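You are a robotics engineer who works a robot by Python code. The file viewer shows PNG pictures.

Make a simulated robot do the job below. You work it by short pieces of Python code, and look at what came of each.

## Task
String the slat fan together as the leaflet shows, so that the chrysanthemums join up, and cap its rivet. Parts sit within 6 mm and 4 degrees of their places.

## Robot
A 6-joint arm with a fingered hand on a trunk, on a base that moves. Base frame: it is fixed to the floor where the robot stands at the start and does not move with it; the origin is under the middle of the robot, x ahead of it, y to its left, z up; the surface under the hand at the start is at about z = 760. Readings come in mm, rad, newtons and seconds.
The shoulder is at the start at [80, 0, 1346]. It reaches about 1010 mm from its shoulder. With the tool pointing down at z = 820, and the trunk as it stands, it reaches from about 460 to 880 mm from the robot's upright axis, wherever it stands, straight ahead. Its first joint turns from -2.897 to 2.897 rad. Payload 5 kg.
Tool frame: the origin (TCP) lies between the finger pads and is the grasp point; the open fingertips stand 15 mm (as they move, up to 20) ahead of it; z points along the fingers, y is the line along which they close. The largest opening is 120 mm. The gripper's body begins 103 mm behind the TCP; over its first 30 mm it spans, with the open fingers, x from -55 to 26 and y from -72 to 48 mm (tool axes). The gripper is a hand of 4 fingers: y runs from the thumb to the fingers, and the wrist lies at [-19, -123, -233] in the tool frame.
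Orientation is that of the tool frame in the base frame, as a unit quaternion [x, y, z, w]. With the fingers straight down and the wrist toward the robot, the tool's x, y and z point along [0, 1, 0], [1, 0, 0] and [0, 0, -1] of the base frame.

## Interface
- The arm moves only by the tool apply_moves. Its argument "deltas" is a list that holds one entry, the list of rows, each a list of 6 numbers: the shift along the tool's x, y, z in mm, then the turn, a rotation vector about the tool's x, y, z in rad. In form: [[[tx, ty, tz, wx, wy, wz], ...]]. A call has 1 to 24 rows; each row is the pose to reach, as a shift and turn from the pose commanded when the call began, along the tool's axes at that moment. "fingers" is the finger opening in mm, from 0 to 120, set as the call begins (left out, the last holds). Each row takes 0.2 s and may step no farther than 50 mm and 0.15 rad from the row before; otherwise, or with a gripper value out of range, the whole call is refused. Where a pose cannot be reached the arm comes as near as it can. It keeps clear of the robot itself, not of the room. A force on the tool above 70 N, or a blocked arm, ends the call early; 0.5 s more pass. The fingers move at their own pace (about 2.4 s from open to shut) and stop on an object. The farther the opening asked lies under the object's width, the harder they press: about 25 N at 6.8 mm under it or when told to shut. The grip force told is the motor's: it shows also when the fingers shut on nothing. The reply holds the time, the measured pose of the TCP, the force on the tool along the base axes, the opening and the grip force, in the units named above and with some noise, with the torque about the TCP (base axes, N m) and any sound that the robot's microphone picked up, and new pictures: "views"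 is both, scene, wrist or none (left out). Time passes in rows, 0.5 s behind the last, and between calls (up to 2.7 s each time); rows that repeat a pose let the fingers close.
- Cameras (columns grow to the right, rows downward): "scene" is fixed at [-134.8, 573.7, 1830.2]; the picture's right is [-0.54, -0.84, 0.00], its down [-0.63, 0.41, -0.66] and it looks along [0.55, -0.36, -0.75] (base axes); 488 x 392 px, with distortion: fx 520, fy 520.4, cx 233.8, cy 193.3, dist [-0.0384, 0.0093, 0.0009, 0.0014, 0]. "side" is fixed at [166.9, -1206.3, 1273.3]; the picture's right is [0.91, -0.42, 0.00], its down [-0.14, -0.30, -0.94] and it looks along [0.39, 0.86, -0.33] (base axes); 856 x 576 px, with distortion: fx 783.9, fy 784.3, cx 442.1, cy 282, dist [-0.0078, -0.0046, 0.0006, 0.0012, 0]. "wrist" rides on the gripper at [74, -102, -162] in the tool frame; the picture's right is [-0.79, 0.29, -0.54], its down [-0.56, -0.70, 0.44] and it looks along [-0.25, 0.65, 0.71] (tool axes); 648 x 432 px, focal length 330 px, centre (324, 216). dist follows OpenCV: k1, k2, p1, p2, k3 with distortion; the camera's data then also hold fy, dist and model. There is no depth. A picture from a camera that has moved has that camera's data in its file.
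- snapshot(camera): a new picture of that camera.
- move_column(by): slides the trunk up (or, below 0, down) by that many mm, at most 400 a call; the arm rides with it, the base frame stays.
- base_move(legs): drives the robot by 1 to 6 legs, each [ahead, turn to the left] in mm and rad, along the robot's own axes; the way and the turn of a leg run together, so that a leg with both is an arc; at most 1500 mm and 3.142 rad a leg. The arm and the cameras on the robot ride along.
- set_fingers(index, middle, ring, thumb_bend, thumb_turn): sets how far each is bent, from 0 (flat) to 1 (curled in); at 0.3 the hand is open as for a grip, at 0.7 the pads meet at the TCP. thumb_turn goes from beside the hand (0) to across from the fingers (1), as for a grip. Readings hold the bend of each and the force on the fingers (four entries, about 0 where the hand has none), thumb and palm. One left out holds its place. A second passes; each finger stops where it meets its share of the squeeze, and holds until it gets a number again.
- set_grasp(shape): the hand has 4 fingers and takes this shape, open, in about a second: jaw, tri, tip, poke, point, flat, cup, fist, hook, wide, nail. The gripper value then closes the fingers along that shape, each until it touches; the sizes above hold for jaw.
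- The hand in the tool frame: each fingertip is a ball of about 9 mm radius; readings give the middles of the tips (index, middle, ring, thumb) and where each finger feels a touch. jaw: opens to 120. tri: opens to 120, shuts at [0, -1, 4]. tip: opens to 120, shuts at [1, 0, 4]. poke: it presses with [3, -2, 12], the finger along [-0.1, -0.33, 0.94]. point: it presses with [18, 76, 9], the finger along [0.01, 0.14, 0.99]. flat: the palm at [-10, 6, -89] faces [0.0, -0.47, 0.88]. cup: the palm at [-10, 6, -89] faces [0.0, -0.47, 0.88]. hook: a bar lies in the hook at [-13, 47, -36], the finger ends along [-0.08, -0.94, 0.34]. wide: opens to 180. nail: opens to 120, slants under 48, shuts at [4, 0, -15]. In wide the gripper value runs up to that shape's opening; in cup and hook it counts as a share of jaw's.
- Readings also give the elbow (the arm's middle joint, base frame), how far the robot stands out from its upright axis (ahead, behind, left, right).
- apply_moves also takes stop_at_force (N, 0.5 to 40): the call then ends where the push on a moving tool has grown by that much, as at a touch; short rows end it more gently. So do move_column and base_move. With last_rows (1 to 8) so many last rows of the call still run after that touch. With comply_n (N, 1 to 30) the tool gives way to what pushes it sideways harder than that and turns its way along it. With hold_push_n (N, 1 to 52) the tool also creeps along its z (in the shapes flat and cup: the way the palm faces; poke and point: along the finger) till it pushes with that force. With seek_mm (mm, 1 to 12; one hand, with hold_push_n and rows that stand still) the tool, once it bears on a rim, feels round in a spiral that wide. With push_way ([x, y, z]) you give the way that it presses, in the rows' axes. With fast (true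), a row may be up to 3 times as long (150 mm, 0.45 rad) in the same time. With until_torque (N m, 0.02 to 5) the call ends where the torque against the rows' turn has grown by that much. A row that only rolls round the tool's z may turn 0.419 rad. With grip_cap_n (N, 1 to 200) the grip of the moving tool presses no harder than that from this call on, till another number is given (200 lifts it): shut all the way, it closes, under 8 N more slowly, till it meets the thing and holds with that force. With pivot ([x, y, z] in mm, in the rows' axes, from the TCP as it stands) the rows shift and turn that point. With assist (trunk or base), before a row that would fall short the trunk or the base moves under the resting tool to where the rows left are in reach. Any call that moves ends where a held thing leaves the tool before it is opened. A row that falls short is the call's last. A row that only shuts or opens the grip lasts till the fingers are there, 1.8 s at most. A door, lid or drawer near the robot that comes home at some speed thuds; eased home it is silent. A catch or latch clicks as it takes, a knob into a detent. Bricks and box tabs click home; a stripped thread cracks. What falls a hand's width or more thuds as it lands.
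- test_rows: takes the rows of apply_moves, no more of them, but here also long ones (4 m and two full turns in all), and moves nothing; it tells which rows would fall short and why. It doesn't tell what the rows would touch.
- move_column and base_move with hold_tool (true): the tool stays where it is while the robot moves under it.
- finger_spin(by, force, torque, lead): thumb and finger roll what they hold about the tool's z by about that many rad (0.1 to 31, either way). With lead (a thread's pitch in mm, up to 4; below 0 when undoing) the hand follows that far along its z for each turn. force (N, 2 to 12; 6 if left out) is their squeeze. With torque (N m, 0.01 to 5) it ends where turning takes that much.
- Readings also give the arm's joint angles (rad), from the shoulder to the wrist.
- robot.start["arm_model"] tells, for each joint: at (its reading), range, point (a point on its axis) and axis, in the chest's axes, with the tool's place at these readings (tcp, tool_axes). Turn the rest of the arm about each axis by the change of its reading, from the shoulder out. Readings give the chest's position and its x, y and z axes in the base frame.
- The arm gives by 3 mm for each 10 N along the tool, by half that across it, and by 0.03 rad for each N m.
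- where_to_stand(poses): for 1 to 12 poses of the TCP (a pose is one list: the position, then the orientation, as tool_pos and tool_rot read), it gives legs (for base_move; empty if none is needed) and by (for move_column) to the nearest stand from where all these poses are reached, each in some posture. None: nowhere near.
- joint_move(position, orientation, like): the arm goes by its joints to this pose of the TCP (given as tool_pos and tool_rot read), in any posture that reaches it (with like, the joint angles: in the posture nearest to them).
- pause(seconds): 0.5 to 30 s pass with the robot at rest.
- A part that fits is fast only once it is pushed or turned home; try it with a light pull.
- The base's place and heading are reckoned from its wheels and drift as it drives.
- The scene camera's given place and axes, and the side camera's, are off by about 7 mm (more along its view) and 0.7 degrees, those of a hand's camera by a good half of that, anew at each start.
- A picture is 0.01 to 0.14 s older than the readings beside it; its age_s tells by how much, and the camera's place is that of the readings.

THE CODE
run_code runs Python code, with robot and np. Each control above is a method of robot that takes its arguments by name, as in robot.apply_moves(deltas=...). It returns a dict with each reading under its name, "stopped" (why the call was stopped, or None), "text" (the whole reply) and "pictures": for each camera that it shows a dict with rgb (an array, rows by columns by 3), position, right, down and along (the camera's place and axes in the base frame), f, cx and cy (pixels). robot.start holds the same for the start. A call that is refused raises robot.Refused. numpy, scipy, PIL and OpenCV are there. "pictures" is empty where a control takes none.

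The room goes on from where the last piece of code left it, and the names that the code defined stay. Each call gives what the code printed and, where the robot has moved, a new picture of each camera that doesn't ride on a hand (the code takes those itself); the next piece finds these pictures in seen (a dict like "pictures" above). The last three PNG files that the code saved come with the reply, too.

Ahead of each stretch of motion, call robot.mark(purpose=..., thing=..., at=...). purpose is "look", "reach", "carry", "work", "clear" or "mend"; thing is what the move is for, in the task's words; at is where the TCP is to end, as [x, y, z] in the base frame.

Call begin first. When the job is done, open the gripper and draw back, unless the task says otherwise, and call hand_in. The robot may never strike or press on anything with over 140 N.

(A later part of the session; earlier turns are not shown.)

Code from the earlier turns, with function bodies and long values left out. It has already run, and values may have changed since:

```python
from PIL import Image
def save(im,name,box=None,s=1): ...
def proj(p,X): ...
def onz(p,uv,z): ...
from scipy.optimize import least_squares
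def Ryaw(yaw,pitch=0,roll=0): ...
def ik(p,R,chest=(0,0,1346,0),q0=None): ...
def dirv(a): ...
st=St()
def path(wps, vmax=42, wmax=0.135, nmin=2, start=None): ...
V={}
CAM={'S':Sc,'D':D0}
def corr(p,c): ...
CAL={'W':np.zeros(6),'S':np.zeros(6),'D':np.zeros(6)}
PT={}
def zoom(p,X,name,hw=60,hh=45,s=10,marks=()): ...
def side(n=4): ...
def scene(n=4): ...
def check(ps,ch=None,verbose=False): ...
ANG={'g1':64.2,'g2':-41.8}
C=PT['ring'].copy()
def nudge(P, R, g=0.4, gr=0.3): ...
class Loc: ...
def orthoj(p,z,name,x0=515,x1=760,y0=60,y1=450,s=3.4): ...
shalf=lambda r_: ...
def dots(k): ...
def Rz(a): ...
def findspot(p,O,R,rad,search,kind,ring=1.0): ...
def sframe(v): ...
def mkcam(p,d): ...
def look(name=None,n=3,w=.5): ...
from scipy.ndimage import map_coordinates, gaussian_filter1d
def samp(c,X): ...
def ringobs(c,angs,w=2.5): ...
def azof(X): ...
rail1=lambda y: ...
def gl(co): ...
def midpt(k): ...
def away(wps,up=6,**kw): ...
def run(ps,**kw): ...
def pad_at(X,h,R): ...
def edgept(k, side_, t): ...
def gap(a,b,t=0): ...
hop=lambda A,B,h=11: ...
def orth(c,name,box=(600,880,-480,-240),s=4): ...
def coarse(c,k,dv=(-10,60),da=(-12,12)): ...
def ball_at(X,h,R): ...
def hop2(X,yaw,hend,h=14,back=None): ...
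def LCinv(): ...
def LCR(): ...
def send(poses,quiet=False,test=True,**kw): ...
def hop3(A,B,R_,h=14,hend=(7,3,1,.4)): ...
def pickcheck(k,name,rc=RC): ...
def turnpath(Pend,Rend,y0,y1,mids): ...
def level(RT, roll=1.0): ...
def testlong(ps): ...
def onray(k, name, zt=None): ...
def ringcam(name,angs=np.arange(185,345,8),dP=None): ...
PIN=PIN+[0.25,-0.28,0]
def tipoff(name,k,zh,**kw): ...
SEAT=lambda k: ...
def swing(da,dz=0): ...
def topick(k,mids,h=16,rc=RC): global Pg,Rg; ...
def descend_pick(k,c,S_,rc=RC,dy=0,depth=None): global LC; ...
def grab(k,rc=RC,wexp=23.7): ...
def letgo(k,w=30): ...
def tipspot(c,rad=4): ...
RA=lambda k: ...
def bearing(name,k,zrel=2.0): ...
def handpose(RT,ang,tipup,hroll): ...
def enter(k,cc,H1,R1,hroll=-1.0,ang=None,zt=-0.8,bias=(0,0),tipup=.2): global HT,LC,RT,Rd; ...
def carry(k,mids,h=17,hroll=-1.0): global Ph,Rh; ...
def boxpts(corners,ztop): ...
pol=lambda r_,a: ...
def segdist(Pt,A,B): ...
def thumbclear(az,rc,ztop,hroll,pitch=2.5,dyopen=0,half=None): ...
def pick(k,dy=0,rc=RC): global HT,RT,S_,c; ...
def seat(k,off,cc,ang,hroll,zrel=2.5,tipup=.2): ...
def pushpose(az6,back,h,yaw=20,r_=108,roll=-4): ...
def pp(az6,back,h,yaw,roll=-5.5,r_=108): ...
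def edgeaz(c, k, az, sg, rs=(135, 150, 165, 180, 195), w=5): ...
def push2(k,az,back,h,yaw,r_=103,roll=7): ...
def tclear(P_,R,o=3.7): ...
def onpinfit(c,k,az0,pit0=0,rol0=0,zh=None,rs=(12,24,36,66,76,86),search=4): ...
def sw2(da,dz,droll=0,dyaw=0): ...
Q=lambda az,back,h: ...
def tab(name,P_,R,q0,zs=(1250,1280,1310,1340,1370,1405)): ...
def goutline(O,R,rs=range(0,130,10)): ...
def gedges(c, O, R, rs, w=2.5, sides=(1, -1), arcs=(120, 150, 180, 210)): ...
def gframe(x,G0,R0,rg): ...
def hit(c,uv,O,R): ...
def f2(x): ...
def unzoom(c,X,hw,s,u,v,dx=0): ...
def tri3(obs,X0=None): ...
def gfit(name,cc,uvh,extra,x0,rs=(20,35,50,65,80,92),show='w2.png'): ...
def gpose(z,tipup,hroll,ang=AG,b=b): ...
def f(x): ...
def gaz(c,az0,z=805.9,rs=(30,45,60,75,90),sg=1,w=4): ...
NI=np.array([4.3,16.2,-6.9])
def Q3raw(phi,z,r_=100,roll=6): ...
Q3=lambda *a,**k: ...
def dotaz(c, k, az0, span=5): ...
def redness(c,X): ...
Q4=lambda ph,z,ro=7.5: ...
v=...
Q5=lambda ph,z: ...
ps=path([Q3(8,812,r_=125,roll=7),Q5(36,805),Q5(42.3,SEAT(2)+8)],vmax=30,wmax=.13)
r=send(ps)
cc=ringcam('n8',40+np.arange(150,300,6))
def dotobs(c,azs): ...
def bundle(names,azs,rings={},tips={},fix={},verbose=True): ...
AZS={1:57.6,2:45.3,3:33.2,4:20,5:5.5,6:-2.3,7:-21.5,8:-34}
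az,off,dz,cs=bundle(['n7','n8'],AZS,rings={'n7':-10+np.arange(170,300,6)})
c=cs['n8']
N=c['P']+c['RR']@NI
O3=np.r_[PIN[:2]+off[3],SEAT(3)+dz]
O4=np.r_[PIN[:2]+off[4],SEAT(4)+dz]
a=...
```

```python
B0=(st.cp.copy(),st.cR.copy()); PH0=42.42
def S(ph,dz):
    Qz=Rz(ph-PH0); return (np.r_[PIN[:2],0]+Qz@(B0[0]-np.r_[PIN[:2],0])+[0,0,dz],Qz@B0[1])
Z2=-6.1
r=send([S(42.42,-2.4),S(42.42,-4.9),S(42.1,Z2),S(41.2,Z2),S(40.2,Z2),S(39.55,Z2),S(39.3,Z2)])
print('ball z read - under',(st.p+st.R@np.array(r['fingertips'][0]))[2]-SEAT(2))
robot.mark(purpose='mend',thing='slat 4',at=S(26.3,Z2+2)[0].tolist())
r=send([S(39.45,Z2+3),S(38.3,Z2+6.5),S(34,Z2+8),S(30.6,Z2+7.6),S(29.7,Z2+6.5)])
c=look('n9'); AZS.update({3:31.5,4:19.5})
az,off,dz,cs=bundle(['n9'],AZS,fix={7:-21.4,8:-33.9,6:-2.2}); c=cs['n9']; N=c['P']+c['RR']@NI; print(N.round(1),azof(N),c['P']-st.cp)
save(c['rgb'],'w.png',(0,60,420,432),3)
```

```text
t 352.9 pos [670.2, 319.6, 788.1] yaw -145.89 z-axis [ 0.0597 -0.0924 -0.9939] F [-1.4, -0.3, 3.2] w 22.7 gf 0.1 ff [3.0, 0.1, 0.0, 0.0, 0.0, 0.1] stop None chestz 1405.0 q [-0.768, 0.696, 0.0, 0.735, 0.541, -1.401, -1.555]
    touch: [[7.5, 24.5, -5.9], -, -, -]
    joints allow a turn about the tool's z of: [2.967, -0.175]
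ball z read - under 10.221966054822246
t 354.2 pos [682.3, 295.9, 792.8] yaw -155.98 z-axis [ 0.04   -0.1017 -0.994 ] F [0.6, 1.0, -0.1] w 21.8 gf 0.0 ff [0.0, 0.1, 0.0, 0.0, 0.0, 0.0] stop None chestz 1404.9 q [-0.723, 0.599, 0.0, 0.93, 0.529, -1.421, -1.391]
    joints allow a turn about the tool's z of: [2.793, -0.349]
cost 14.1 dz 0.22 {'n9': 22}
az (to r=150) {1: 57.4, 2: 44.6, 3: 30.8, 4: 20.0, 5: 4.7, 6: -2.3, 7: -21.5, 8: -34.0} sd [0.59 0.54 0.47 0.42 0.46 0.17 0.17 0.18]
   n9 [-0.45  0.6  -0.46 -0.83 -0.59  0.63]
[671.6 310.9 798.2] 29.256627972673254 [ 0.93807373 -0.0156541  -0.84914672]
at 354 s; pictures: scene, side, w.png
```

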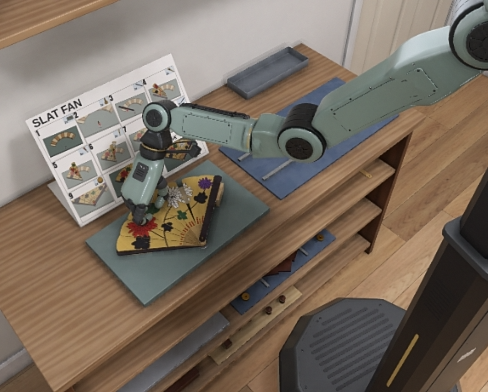

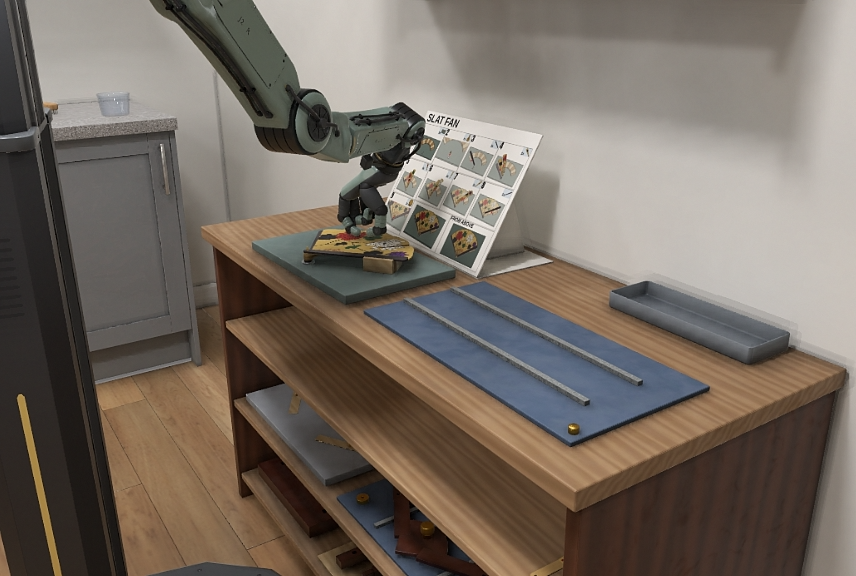

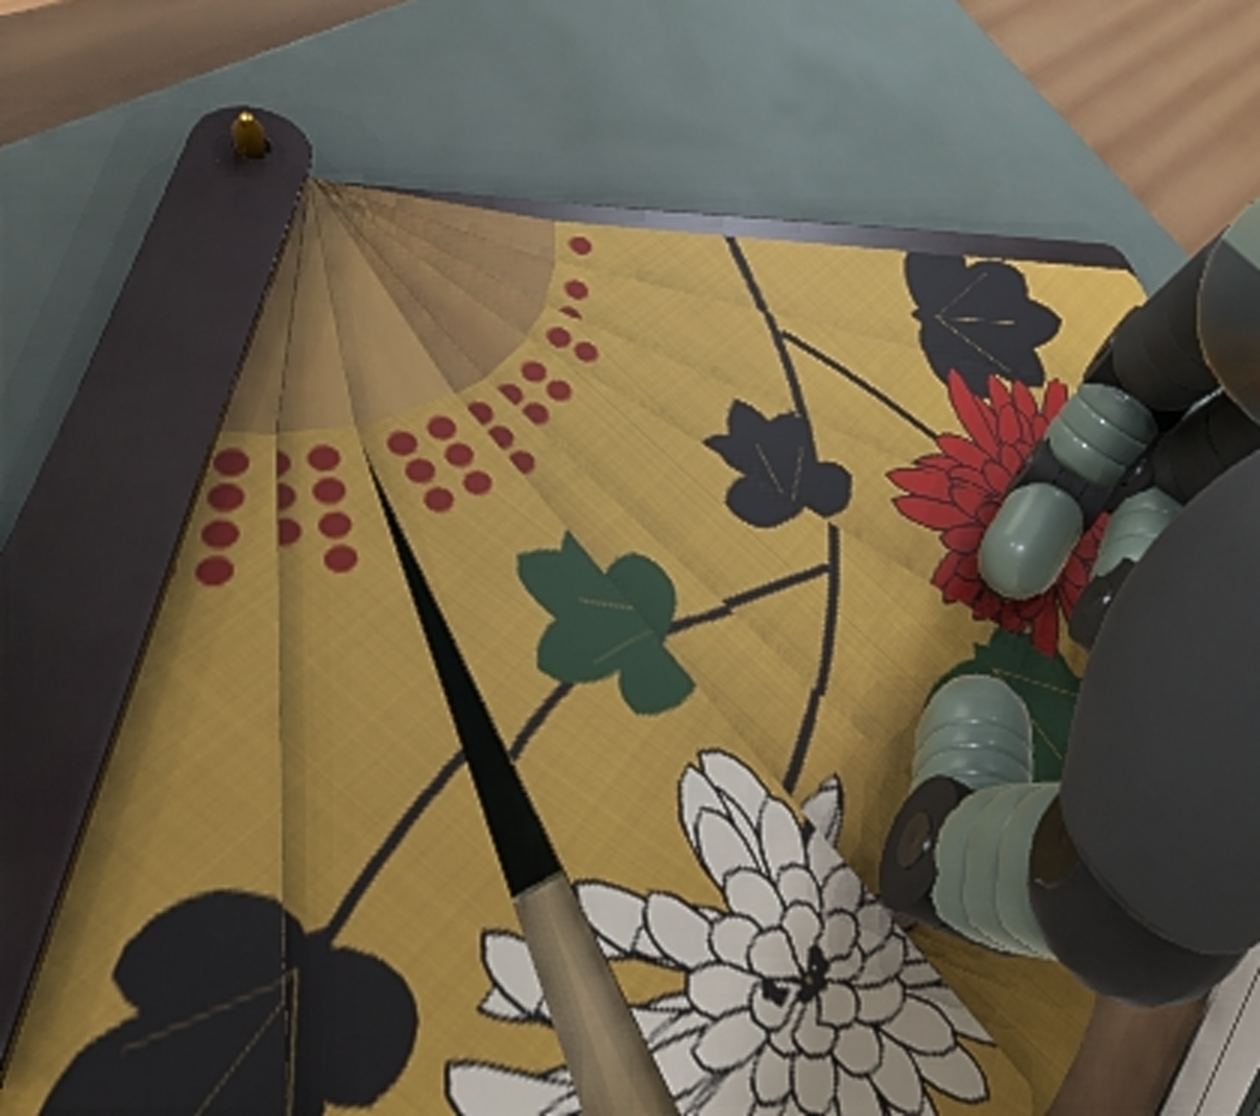

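```python
Z3=Z2+2.25
r=send([S(29.9,Z3+2.0),S(29.8,Z3+.2),S(29.2,Z3),S(28.2,Z3),S(27.35,Z3),S(27.0,Z3)])
robot.mark(purpose='mend',thing='slat 6',at=S(.9,Z2+6)[0].tolist())
r=send([S(27.15,Z3+3),S(25.8,Z3+6.5),S(21,Z3+9),S(15,Z3+10),S(10,Z3+9.6),S(8.2,Z3+8.5)])
c=look('n10'); AZS.update({3:31,4:18.5})
az,off,dz,cs=bundle(['n10'],AZS,fix={7:-21.4,8:-33.9,6:-2.2}); c=cs['n10']; N=c['P']+c['RR']@NI; print(N.round(1),azof(N),c['P']-st.cp)
save(c['rgb'],'w.png',(0,30,460,432),3)
```

```text
t 355.7 pos [685.5, 289.9, 789.0] yaw -158.19 z-axis [ 0.0419 -0.1017 -0.9939] F [0.8, -0.7, 1.0] w 22.4 gf 0.1 ff [0.8, 0.0, 0.0, 0.1, 0.1, 0.1] stop None chestz 1404.9 q [-0.712, 0.578, 0.0, 0.956, 0.524, -1.407, -1.365]
    touch: [[7.4, 21.3, -5.5], -, -, -]
    joints allow a turn about the tool's z of: [2.793, -0.349]
t 357.4 pos [696.1, 239.2, 797.9] yaw -177.15 z-axis [ 8.000e-04 -1.099e-01 -9.939e-01] F [-0.2, -0.4, 0.9] w 22.2 gf 0.0 ff [0.0, 0.0, 0.0, 0.1, 0.0, 0.1] stop None chestz 1405.0 q [-0.641, 0.417, 0.0, 1.251, 0.468, -1.405, -1.066]
    joints allow a turn about the tool's z of: [2.793, -0.873]
cost 10.2 dz 0.17 {'n10': 19}
az (to r=150) {1: 57.4, 2: 44.6, 3: 30.4, 4: 18.1, 5: 5.2, 6: -2.3, 7: -21.4, 8: -33.9} sd [0.59 0.55 0.49 0.46 0.45 0.17 0.17 0.18]
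   n10 [-0.72  0.5  -0.35 -1.33 -0.89 -0.29]
[689.5 258.  802.4] 7.921986631546233 [ 0.8163251   0.02497251 -0.85924054]
at 357 s; pictures: scene, side, w.png
```

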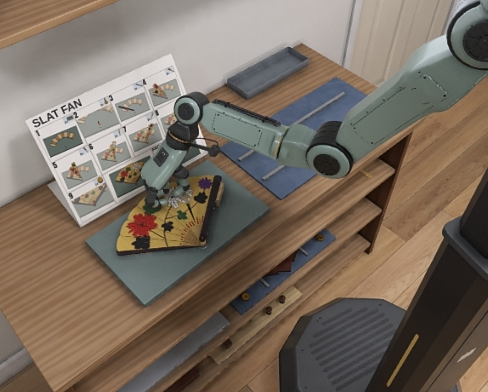

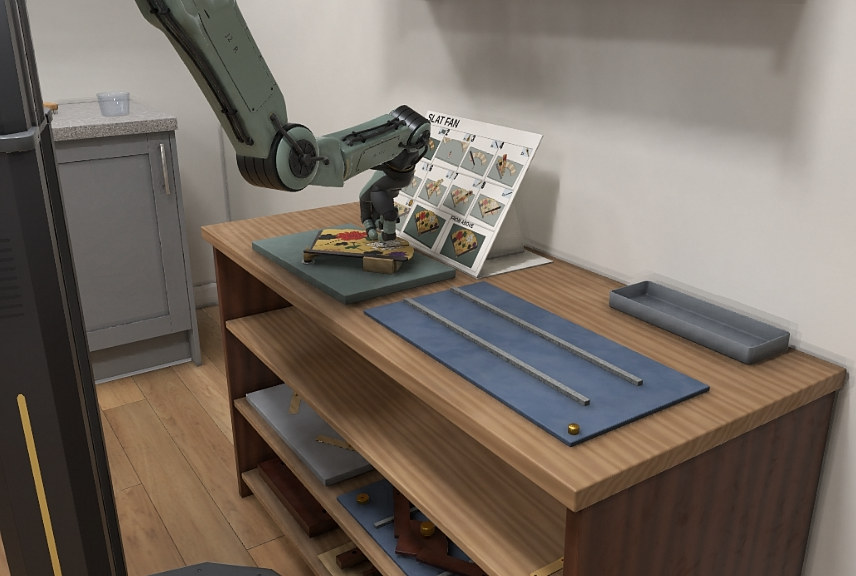

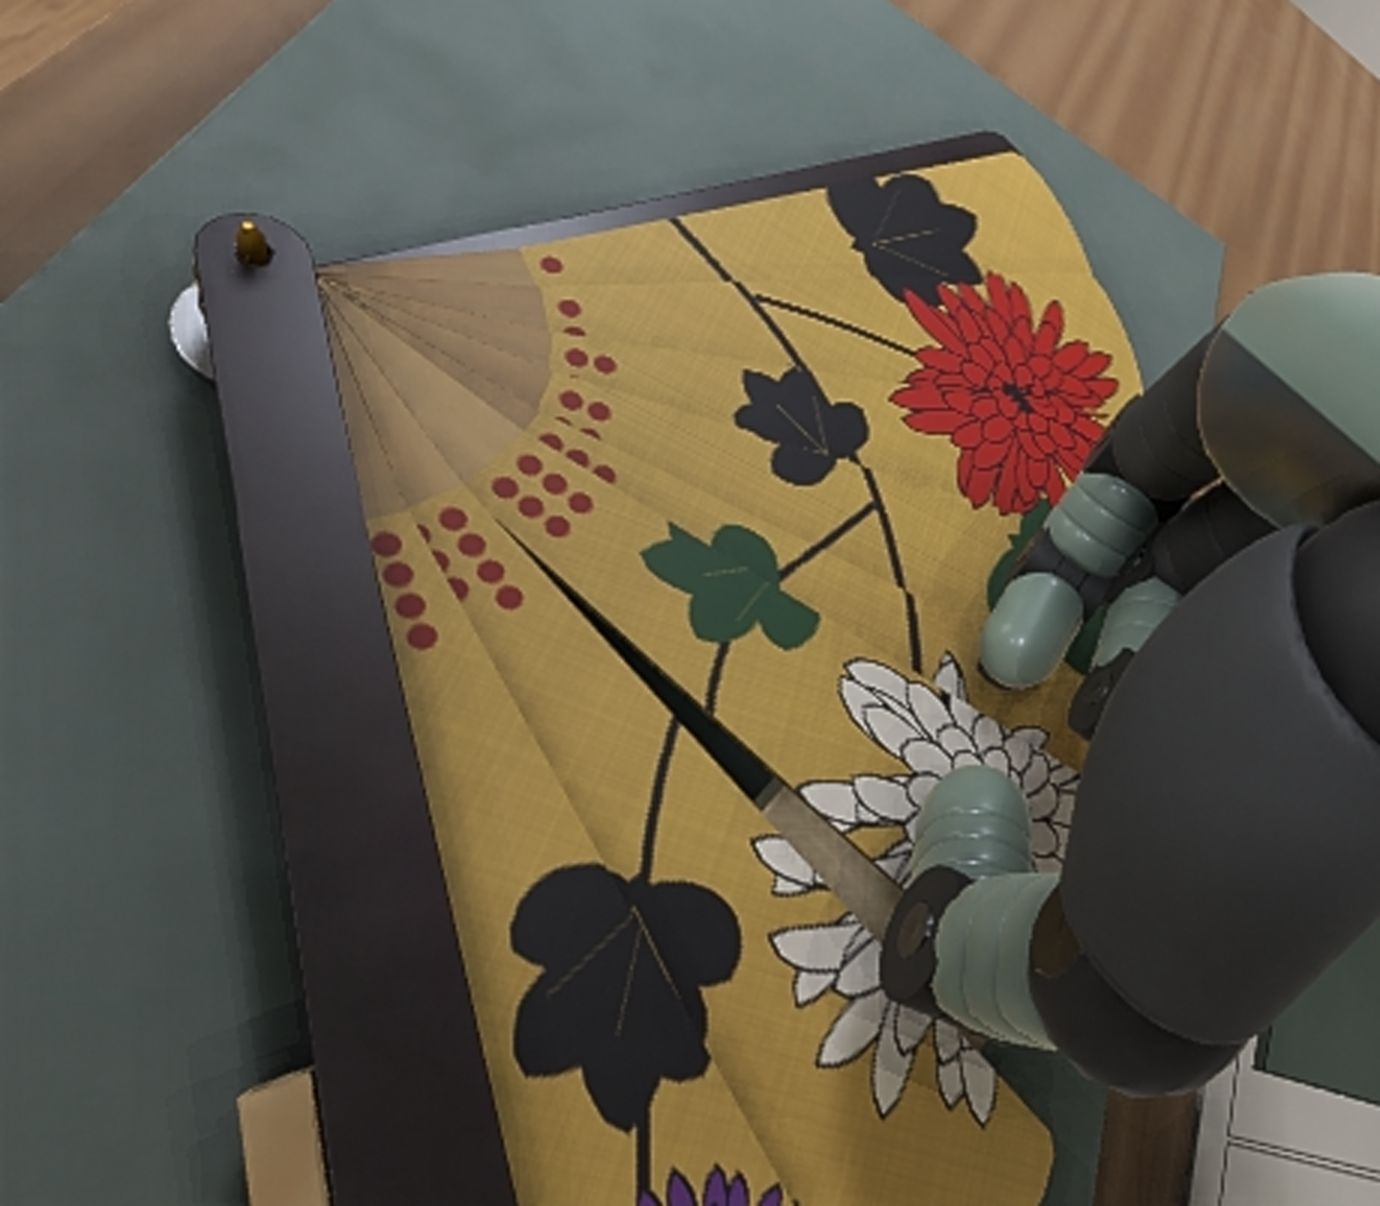

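```python
Z5=Z2+6.0
r=send([S(8.0,Z5+2.2),S(7.7,Z5+.2),S(6.8,Z5),S(5.4,Z5),S(4.0,Z5),S(2.6,Z5),S(1.6,Z5),S(1.05,Z5),S(.9,Z5)])
robot.mark(purpose='clear',thing='slat 6',at=S(1.1,Z5+12)[0].tolist())
r=send([S(1.05,Z5+3),S(1.1,Z5+8),S(1.1,Z5+13)])
c=look('n11'); AZS.update({6:-7.8})
az,off,dz,cs=bundle(['n11'],AZS,fix={1:57.4,2:44.6,8:-33.9}); c=cs['n11']; print(gaz(c,-42))
save(c['rgb'],'w.png',(0,30,460,432),3)
```

```text
t 359.3 pos [693.1, 222.0, 793.0] yaw 175.50 z-axis [-0.0163 -0.1092 -0.9939] F [-0.4, 0.6, 2.7] w 22.7 gf 0.2 ff [2.3, 0.0, 0.0, 0.0, 0.0, 0.0] stop None chestz 1404.9 q [-0.62, 0.354, 0.0, 1.333, 0.438, -1.377, -0.96]
    touch: [[7.2, 25.0, -6.5], -, -, -]
    joints allow a turn about the tool's z of: [2.793, -1.047]
t 360.3 pos [693.5, 220.5, 804.8] yaw 175.62 z-axis [-0.0142 -0.1113 -0.9937] F [0.0, -0.5, -0.3] w 22.7 gf 0.1 ff [0.0, 0.0, 0.0, 0.0, 0.0, 0.0] stop None chestz 1404.9 q [-0.621, 0.354, 0.0, 1.37, 0.433, -1.412, -0.944]
    joints allow a turn about the tool's z of: [2.793, -1.047]
cost 4.7 dz 0.10 {'n11': 18}
az (to r=150) {1: 57.5, 2: 44.7, 3: 30.4, 4: 18.2, 5: 5.2, 6: -7.4, 7: -21.4, 8: -33.9} sd [0.19 0.19 0.46 0.45 0.4  0.37 0.35 0.18]
   n11 [-0.82  0.41 -0.21 -1.14 -0.7  -1.28]
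(array([ 0.2, -0.2, -0.3, -0.1, -0.1]), array([-41.6, -42.3, -42.3, -42.1, -42.1]))
at 360 s; pictures: scene, side, w.png
```

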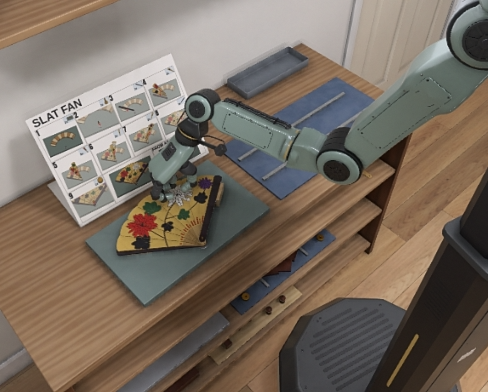

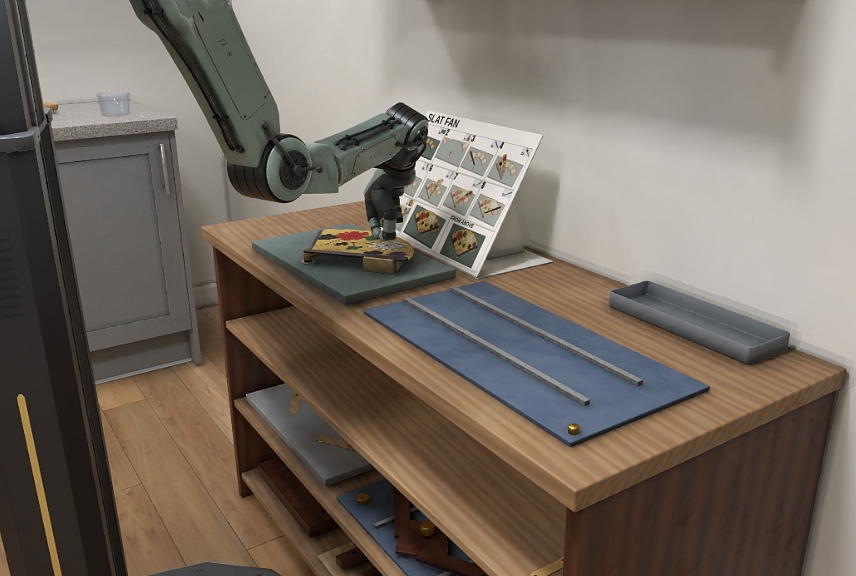

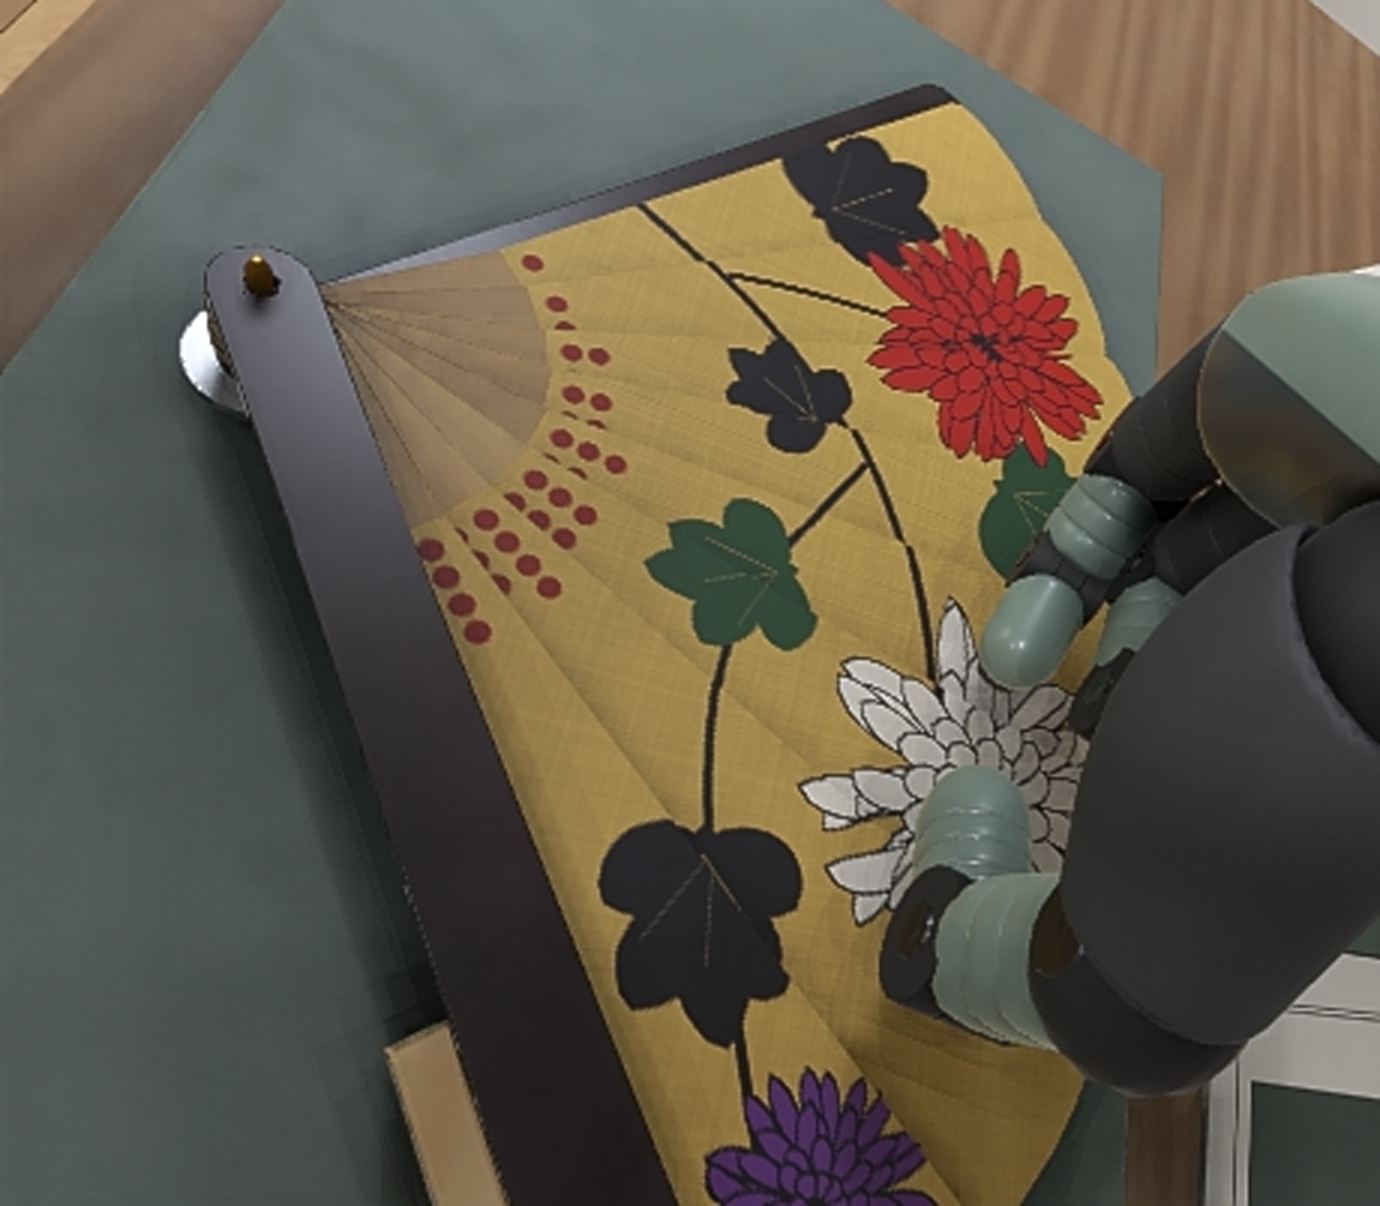

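```python
CH=(183.3,-142.9,1405,-0.0715); cap=PT['cap'].copy()
for yw in (90,110,130,140,150,165,180):
    q1,e1=ik(cap-[0,0,14],Ryaw(yw,0,-4),CH,q0=np.array([.6,.5,1.,.3,-1.6,np.radians(60-yw)])); q3,e3=ik(cap+[0,0,40],Ryaw(yw,0,-4),CH,q0=q1)
    q2,e2=ik(PIN-[0,0,12],Ryaw(yw,0,-4),CH,q0=np.array([-.8,0,1.9,.1,-1.2,np.radians(130-yw)]))
    print(yw,'pick',q1.round(2),'%.1f'%e1,'up',q3[4].round(2),'%.1f'%e3,'place',q2.round(2),'%.1f'%e2)
def capring(c,X,rad=7,angs=range(0,360,12)):
    out=[]; t=np.arange(rad-3,rad+3,.1)
    for a in angs:
        s=samp(c,X+t[:,None]*dirv(a)); f_=s[:,0]; g=-gaussian_filter1d(f_,3,order=1); i=np.argmax(g)
        if 2<i<len(t)-3 and g[i]>2.2: out.append(proj(c,X+t[i]*dirv(a)))
    return out
CC={n:mkcam(CAM[n],np.zeros(6)) for n in ('g2a','g2d')}; CC.update({n:corr(V[n],CAL['W']) for n in 'fg'})
X=cap+[0,0,.8]; rad=7.2
for it in range(3):
    ob={n:capring(c,X,rad) for n,c in CC.items()}
    s=least_squares(lambda x:np.r_[[np.linalg.norm(onz(CC[n],uv,x[2])-x[:3])-x[3] for n in ob for uv in ob[n]]],np.r_[X,rad],loss='soft_l1',f_scale=.3); X=s.x[:3]; rad=s.x[3]
print(X.round(2),rad.round(2),{n:len(v) for n,v in ob.items()},s.fun.std())
Image.fromarray(np.hstack([zoom(c,X-[0,0,3],None,28,28,8,marks=[X+rad*dirv(a) for a in range(0,360,30)]+[X+rad*dirv(a)-[0,0,X[2]-767.2] for a in range(0,360,30)]) for c in CC.values()])).save('z.png')
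```

```text
90 pick [ 0.9   0.21  1.39  0.62 -1.22 -1.08] 0.0 up -1.35 0.0 place [-1.28  0.03  1.73 -0.66 -1.49  1.17] 0.0
110 pick [ 0.93  0.34  1.21  0.71 -1.41 -1.42] 0.0 up -1.53 0.0 place [-1.2  -0.06  1.83 -0.5  -1.26  0.81] 0.0
130 pick [ 0.92  0.49  0.97  0.71 -1.56 -1.74] 0.0 up -1.69 0.0 place [-1.07 -0.11  1.88 -0.22 -1.09  0.33] 0.0
140 pick [ 0.91  0.58  0.82  0.68 -1.62 -1.9 ] 0.0 up -1.76 0.0 place [-0.99 -0.11  1.88 -0.04 -1.06  0.05] 0.0
150 pick [ 0.89  0.68  0.63  0.64 -1.64 -2.07] 0.0 up -1.82 0.0 place [-0.92 -0.1   1.87  0.15 -1.07 -0.22] 0.0
165 pick [ 0.85  0.89  0.21  0.55 -1.57 -2.36] 4.2 up -1.6 11.4 place [-0.83 -0.05  1.82  0.38 -1.16 -0.59] 0.0
180 pick [ 0.8   0.91  0.21  0.43 -1.63 -2.53] 15.6 up -1.68 0.0 place [-0.77  0.01  1.75  0.55 -1.3  -0.9 ] 0.0
[ 662.86 -512.34  778.46] 6.43 {'g2a': 30, 'g2d': 29, 'f': 30, 'g': 30} 1.0767311080254023
at 360 s; pictures: z.png
```

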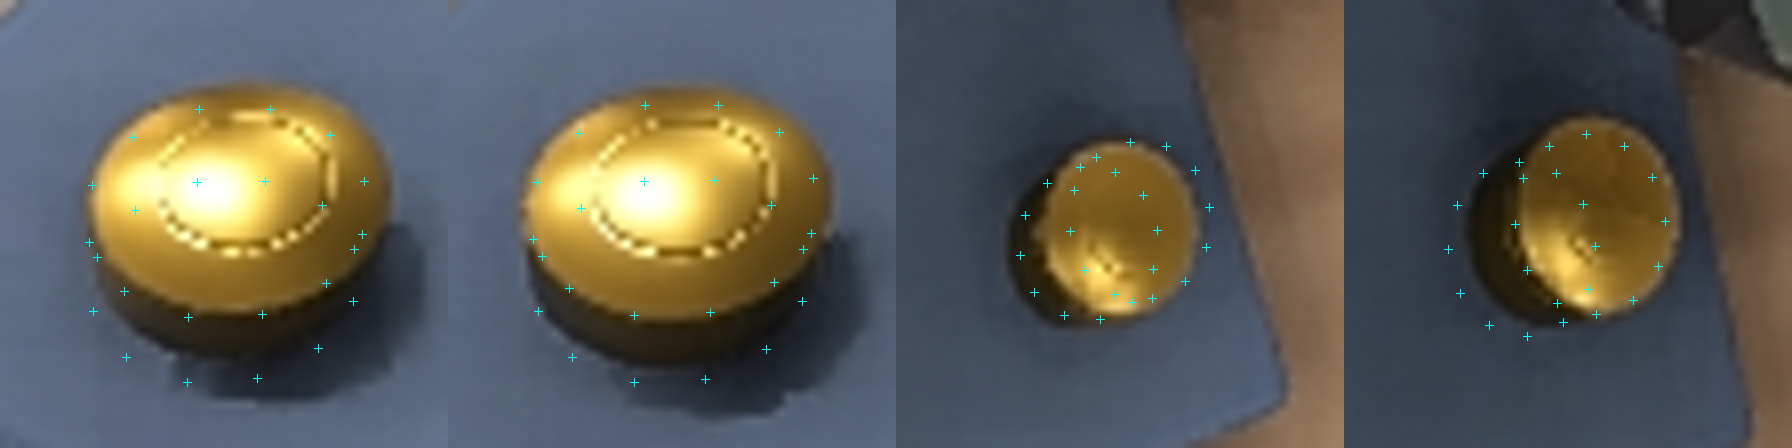

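```python
def capedges(c,X,rad=7.0):
    # rim of the golden top, and the foot of the dark side against the blue mat
    u0=proj(c,X); top=[]; foot=[]; im=c['rgb'].astype(float); sc_=np.linalg.norm(proj(c,X+[1,0,0])-u0)
    for a in np.radians(np.arange(0,360,10)):
        t=np.arange(2,16*sc_,.1); uv=u0+t[:,None]*[np.cos(a),np.sin(a)]; s=np.stack([map_coordinates(im[...,i],[uv[:,1],uv[:,0]],order=1,mode='nearest') for i in range(3)],-1)
        gold=(s[:,0]-s[:,2]>38)|(s[:,0]>200); blue=s[:,2]-s[:,0]>6
        if gold[0] and (~gold).any():
            i=np.argmax(~gold); top.append(uv[i]); j=i+np.argmax(blue[i:])
            if blue[j] and t[j]-t[i]>2: foot.append(uv[j])
    return np.array(top),np.array(foot)
res={}
for n,c in CC.items():
    top,foot=capedges(c,X)
    for z in (776.,):
        s=least_squares(lambda x:[np.linalg.norm(onz(c,uv,z)[:2]-x[:2])-x[2] for uv in top],np.r_[X[:2],7],loss='soft_l1',f_scale=.3)
        s2=least_squares(lambda h:[np.linalg.norm(onz(c,uv,z-h[0])[:2]-s.x[:2])-s.x[2] for uv in foot],[7.],loss='soft_l1',f_scale=.3)
        v=c['position']-np.r_[s.x[:2],z]; print(n,s.x.round(2),'sd %.2f'%s.fun.std(),'side h',s2.x.round(2),len(foot),'shift per mm up',(v[:2]/v[2]).round(2)); res[n]=(s.x,s2.x[0])
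Image.fromarray(np.hstack([zoom(c,X-[0,0,3],None,28,28,8,marks=[np.r_[res[n][0][:2],776]+res[n][0][2]*dirv(a)-[0,0,h] for a in range(0,360,30) for h in (0,res[n][1])]) for n,c in CC.items()])).save('z.png')
sd=side(8); print(proj(sd,X)); zoom(sd,X,'z2.png',20,16,30,marks=[np.r_[X[:2],z] for z in (767,772,777)]+[np.r_[X[:2],776]+7*dirv(a) for a in (-30,150)]);
print({k:PT[k].round(1).tolist() for k in PT if not k[:2] in('si','so')})
```

```text
g2a [ 662.05 -510.86    7.08] sd 0.12 side h [7.83] 14 shift per mm up [ 0.28 -0.28]
g2d [ 662.04 -511.42    7.09] sd 0.10 side h [8.06] 13 shift per mm up [ 0.28 -0.28]
f [ 662.58 -511.04    7.23] sd 0.12 side h [6.77] 9 shift per mm up [-0.1   0.44]
g [ 663.67 -513.97    7.2 ] sd 0.20 side h [7.52] 14 shift per mm up [-0.16  0.55]
[573.30218215 424.6605701 ]
z2.png box (553, 409) s 30
{'bFL': [708.5, 479.7, 779.2], 'bFR': [787.1, 77.3, 779.2], 'bNL': [469.5, 431.6, 779.2], 'cap': [662.9, -512.4, 776.8], 'd1': [677.5, -231.0, 778.4], 'g1': [658.8, -432.7, 780.1], 'g2': [662.1, -461.9, 780.1], 'h1': [625.3, -241.9, 778.3], 'h2': [806.3, -66.0, 778.3], 'h3': [826.3, -160.6, 778.4], 'h4': [641.0, -338.0, 778.4], 'h5': [599.7, -49.1, 778.4], 'h6': [856.3, -353.0, 778.4], 'h7': [843.1, -257.3, 778.5], 'h8': [610.0, -146.6, 778.4], 'lBL': [767.4, 472.1, 763.9], 'lBR': [822.4, 53.4, 764.8], 'lTR': [971.7, 74.3, 1025.5], 'matFL': [820.6, 23.2, 766.7], 'matFR': [903.4, -489.8, 766.7], 'matNL': [565.7, -18.0, 766.6], 'matNR': [647.0, -530.4, 766.6], 'rbase': [702.5, -497.5, 770.8], 'ring': [539.8, 237.1, 783.3], 'rtip': [702.5, -497.5, 801.0], 'J': [696.3, -510.1, 775.9], 'T': [685.1, -536.5, 767.6], 'd6a': [803.8, -358.1, 778.4], 'd6b': [804.8, -364.5, 778.4], 'd6c': [792.9, -359.9, 778.4], 'd6d': [793.9, -366.2, 778.4], 'J2': [705.0, -488.9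, 774.5], 'T2': [687.0, -512.9, 770.0], 'Hk': [538.0, 239.4, 808.2], 'pin': [539.8, 237.1, 813.8], 'Hs': [539.2, 239.6, 828.8]}
at 360 s; pictures: z.png, z2.png
```

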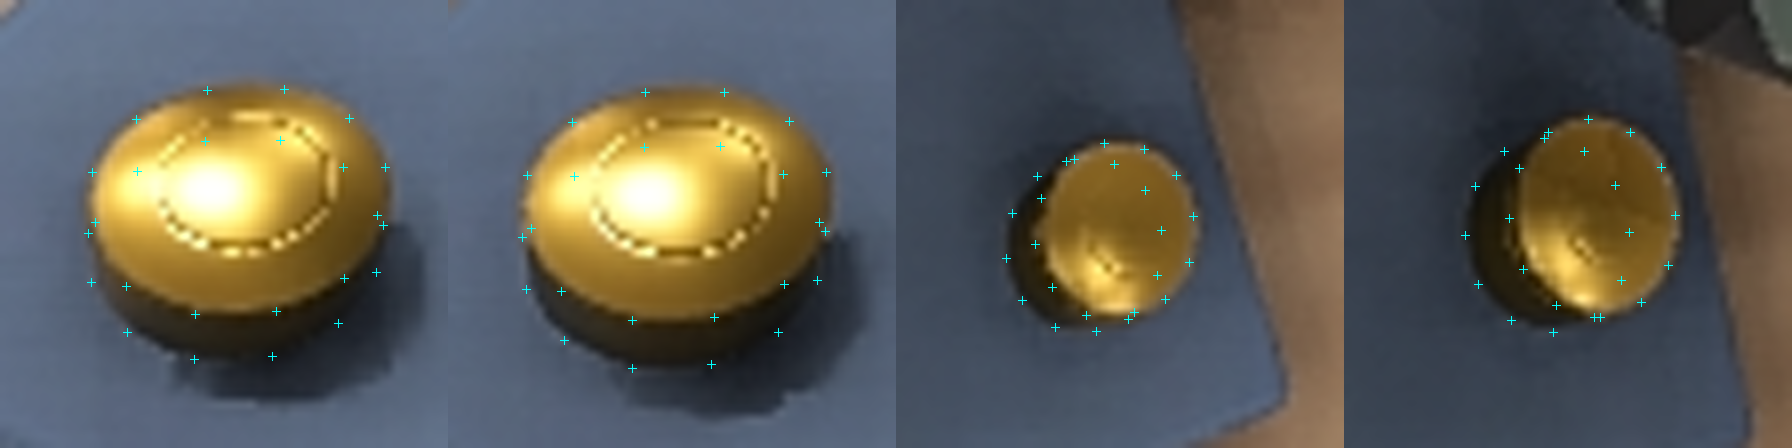

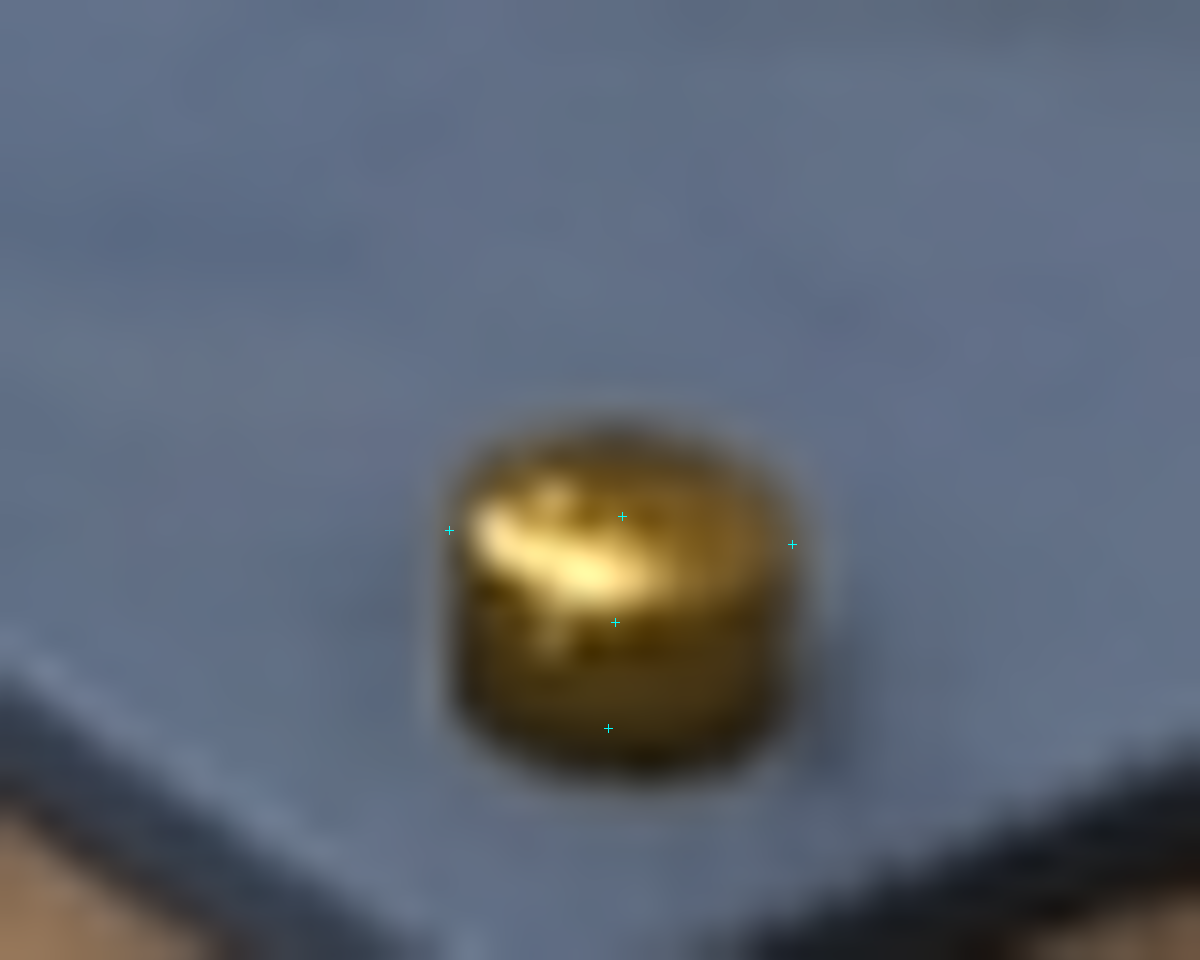

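```python
CAP=np.array([662.4,-511.5,776.0]); MID=np.array([3.8,-1.2,-16.2]); YC=135; RC_=Ryaw(YC,0,-4.0)
Pc=np.r_[CAP[:2],777.0]-RC_@MID; print(Pc)
wps=[(st.cp+[0,-18,20],Ryaw(172,0,4)),(np.array([690,-120,832.]),Ryaw(148,0,-1)),(Pc+[2,30,42],Ryaw(136,0,-4)),(Pc+[0,0,18],RC_)]
ps=path(wps,vmax=46,wmax=.14); o=check(ps); print(len(ps)); assert o[:,6].max()<.1 and o[:,4].min()>-1.97
robot.mark(purpose='reach',thing='cap',at=Pc.tolist())
r=run(ps); print(r['fingertips'])
c=look('c1'); print(CAM['c1']['P']-st.cp)
a=zoom(c,CAP,None,50,45,10,marks=[CAP+7.1*dirv(a)-[0,0,h] for a in range(0,360,30) for h in (0,)]); sd=side(8); b=zoom(sd,CAP+[0,0,10],None,36,30,15,marks=[CAP])
Image.fromarray(np.hstack([a,b])[:,:1990]).save('z.png'); zoom(scene(8),C+100*dirv(10),'o.png',70,55,9);
```

```text
[ 666.7325364  -512.54147514  760.92317015]
max err 0.0 qmin [-0.6   0.03  0.95  0.44 -1.77 -1.78] qmax [ 0.91  0.53  1.85  0.71 -1.44 -0.89]
19
t 364.5 pos [661.7, -512.7, 780.2] yaw 134.79 z-axis [ 0.0483  0.0535 -0.9974] F [-0.2, -0.5, 0.4] w 22.5 gf 0.1 ff [0.0, 0.0, 0.0, 0.0, 0.1, 0.1] stop None chestz 1404.6 q [0.918, 0.525, 0.0, 0.958, 0.702, -1.637, -1.777]
    joints allow a turn about the tool's z of: [4.189, -0.524]
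[[4.2, 20.9, -14.5], [-11.8, -3.6, -55.5], [-33.0, -7.8, -66.0], [2.6, -21.2, -16.3]]
[-3.24647357  0.04610486  0.91300628]
o.png box (107, 165) s 9
at 364 s; pictures: scene, side, z.png, o.png
```

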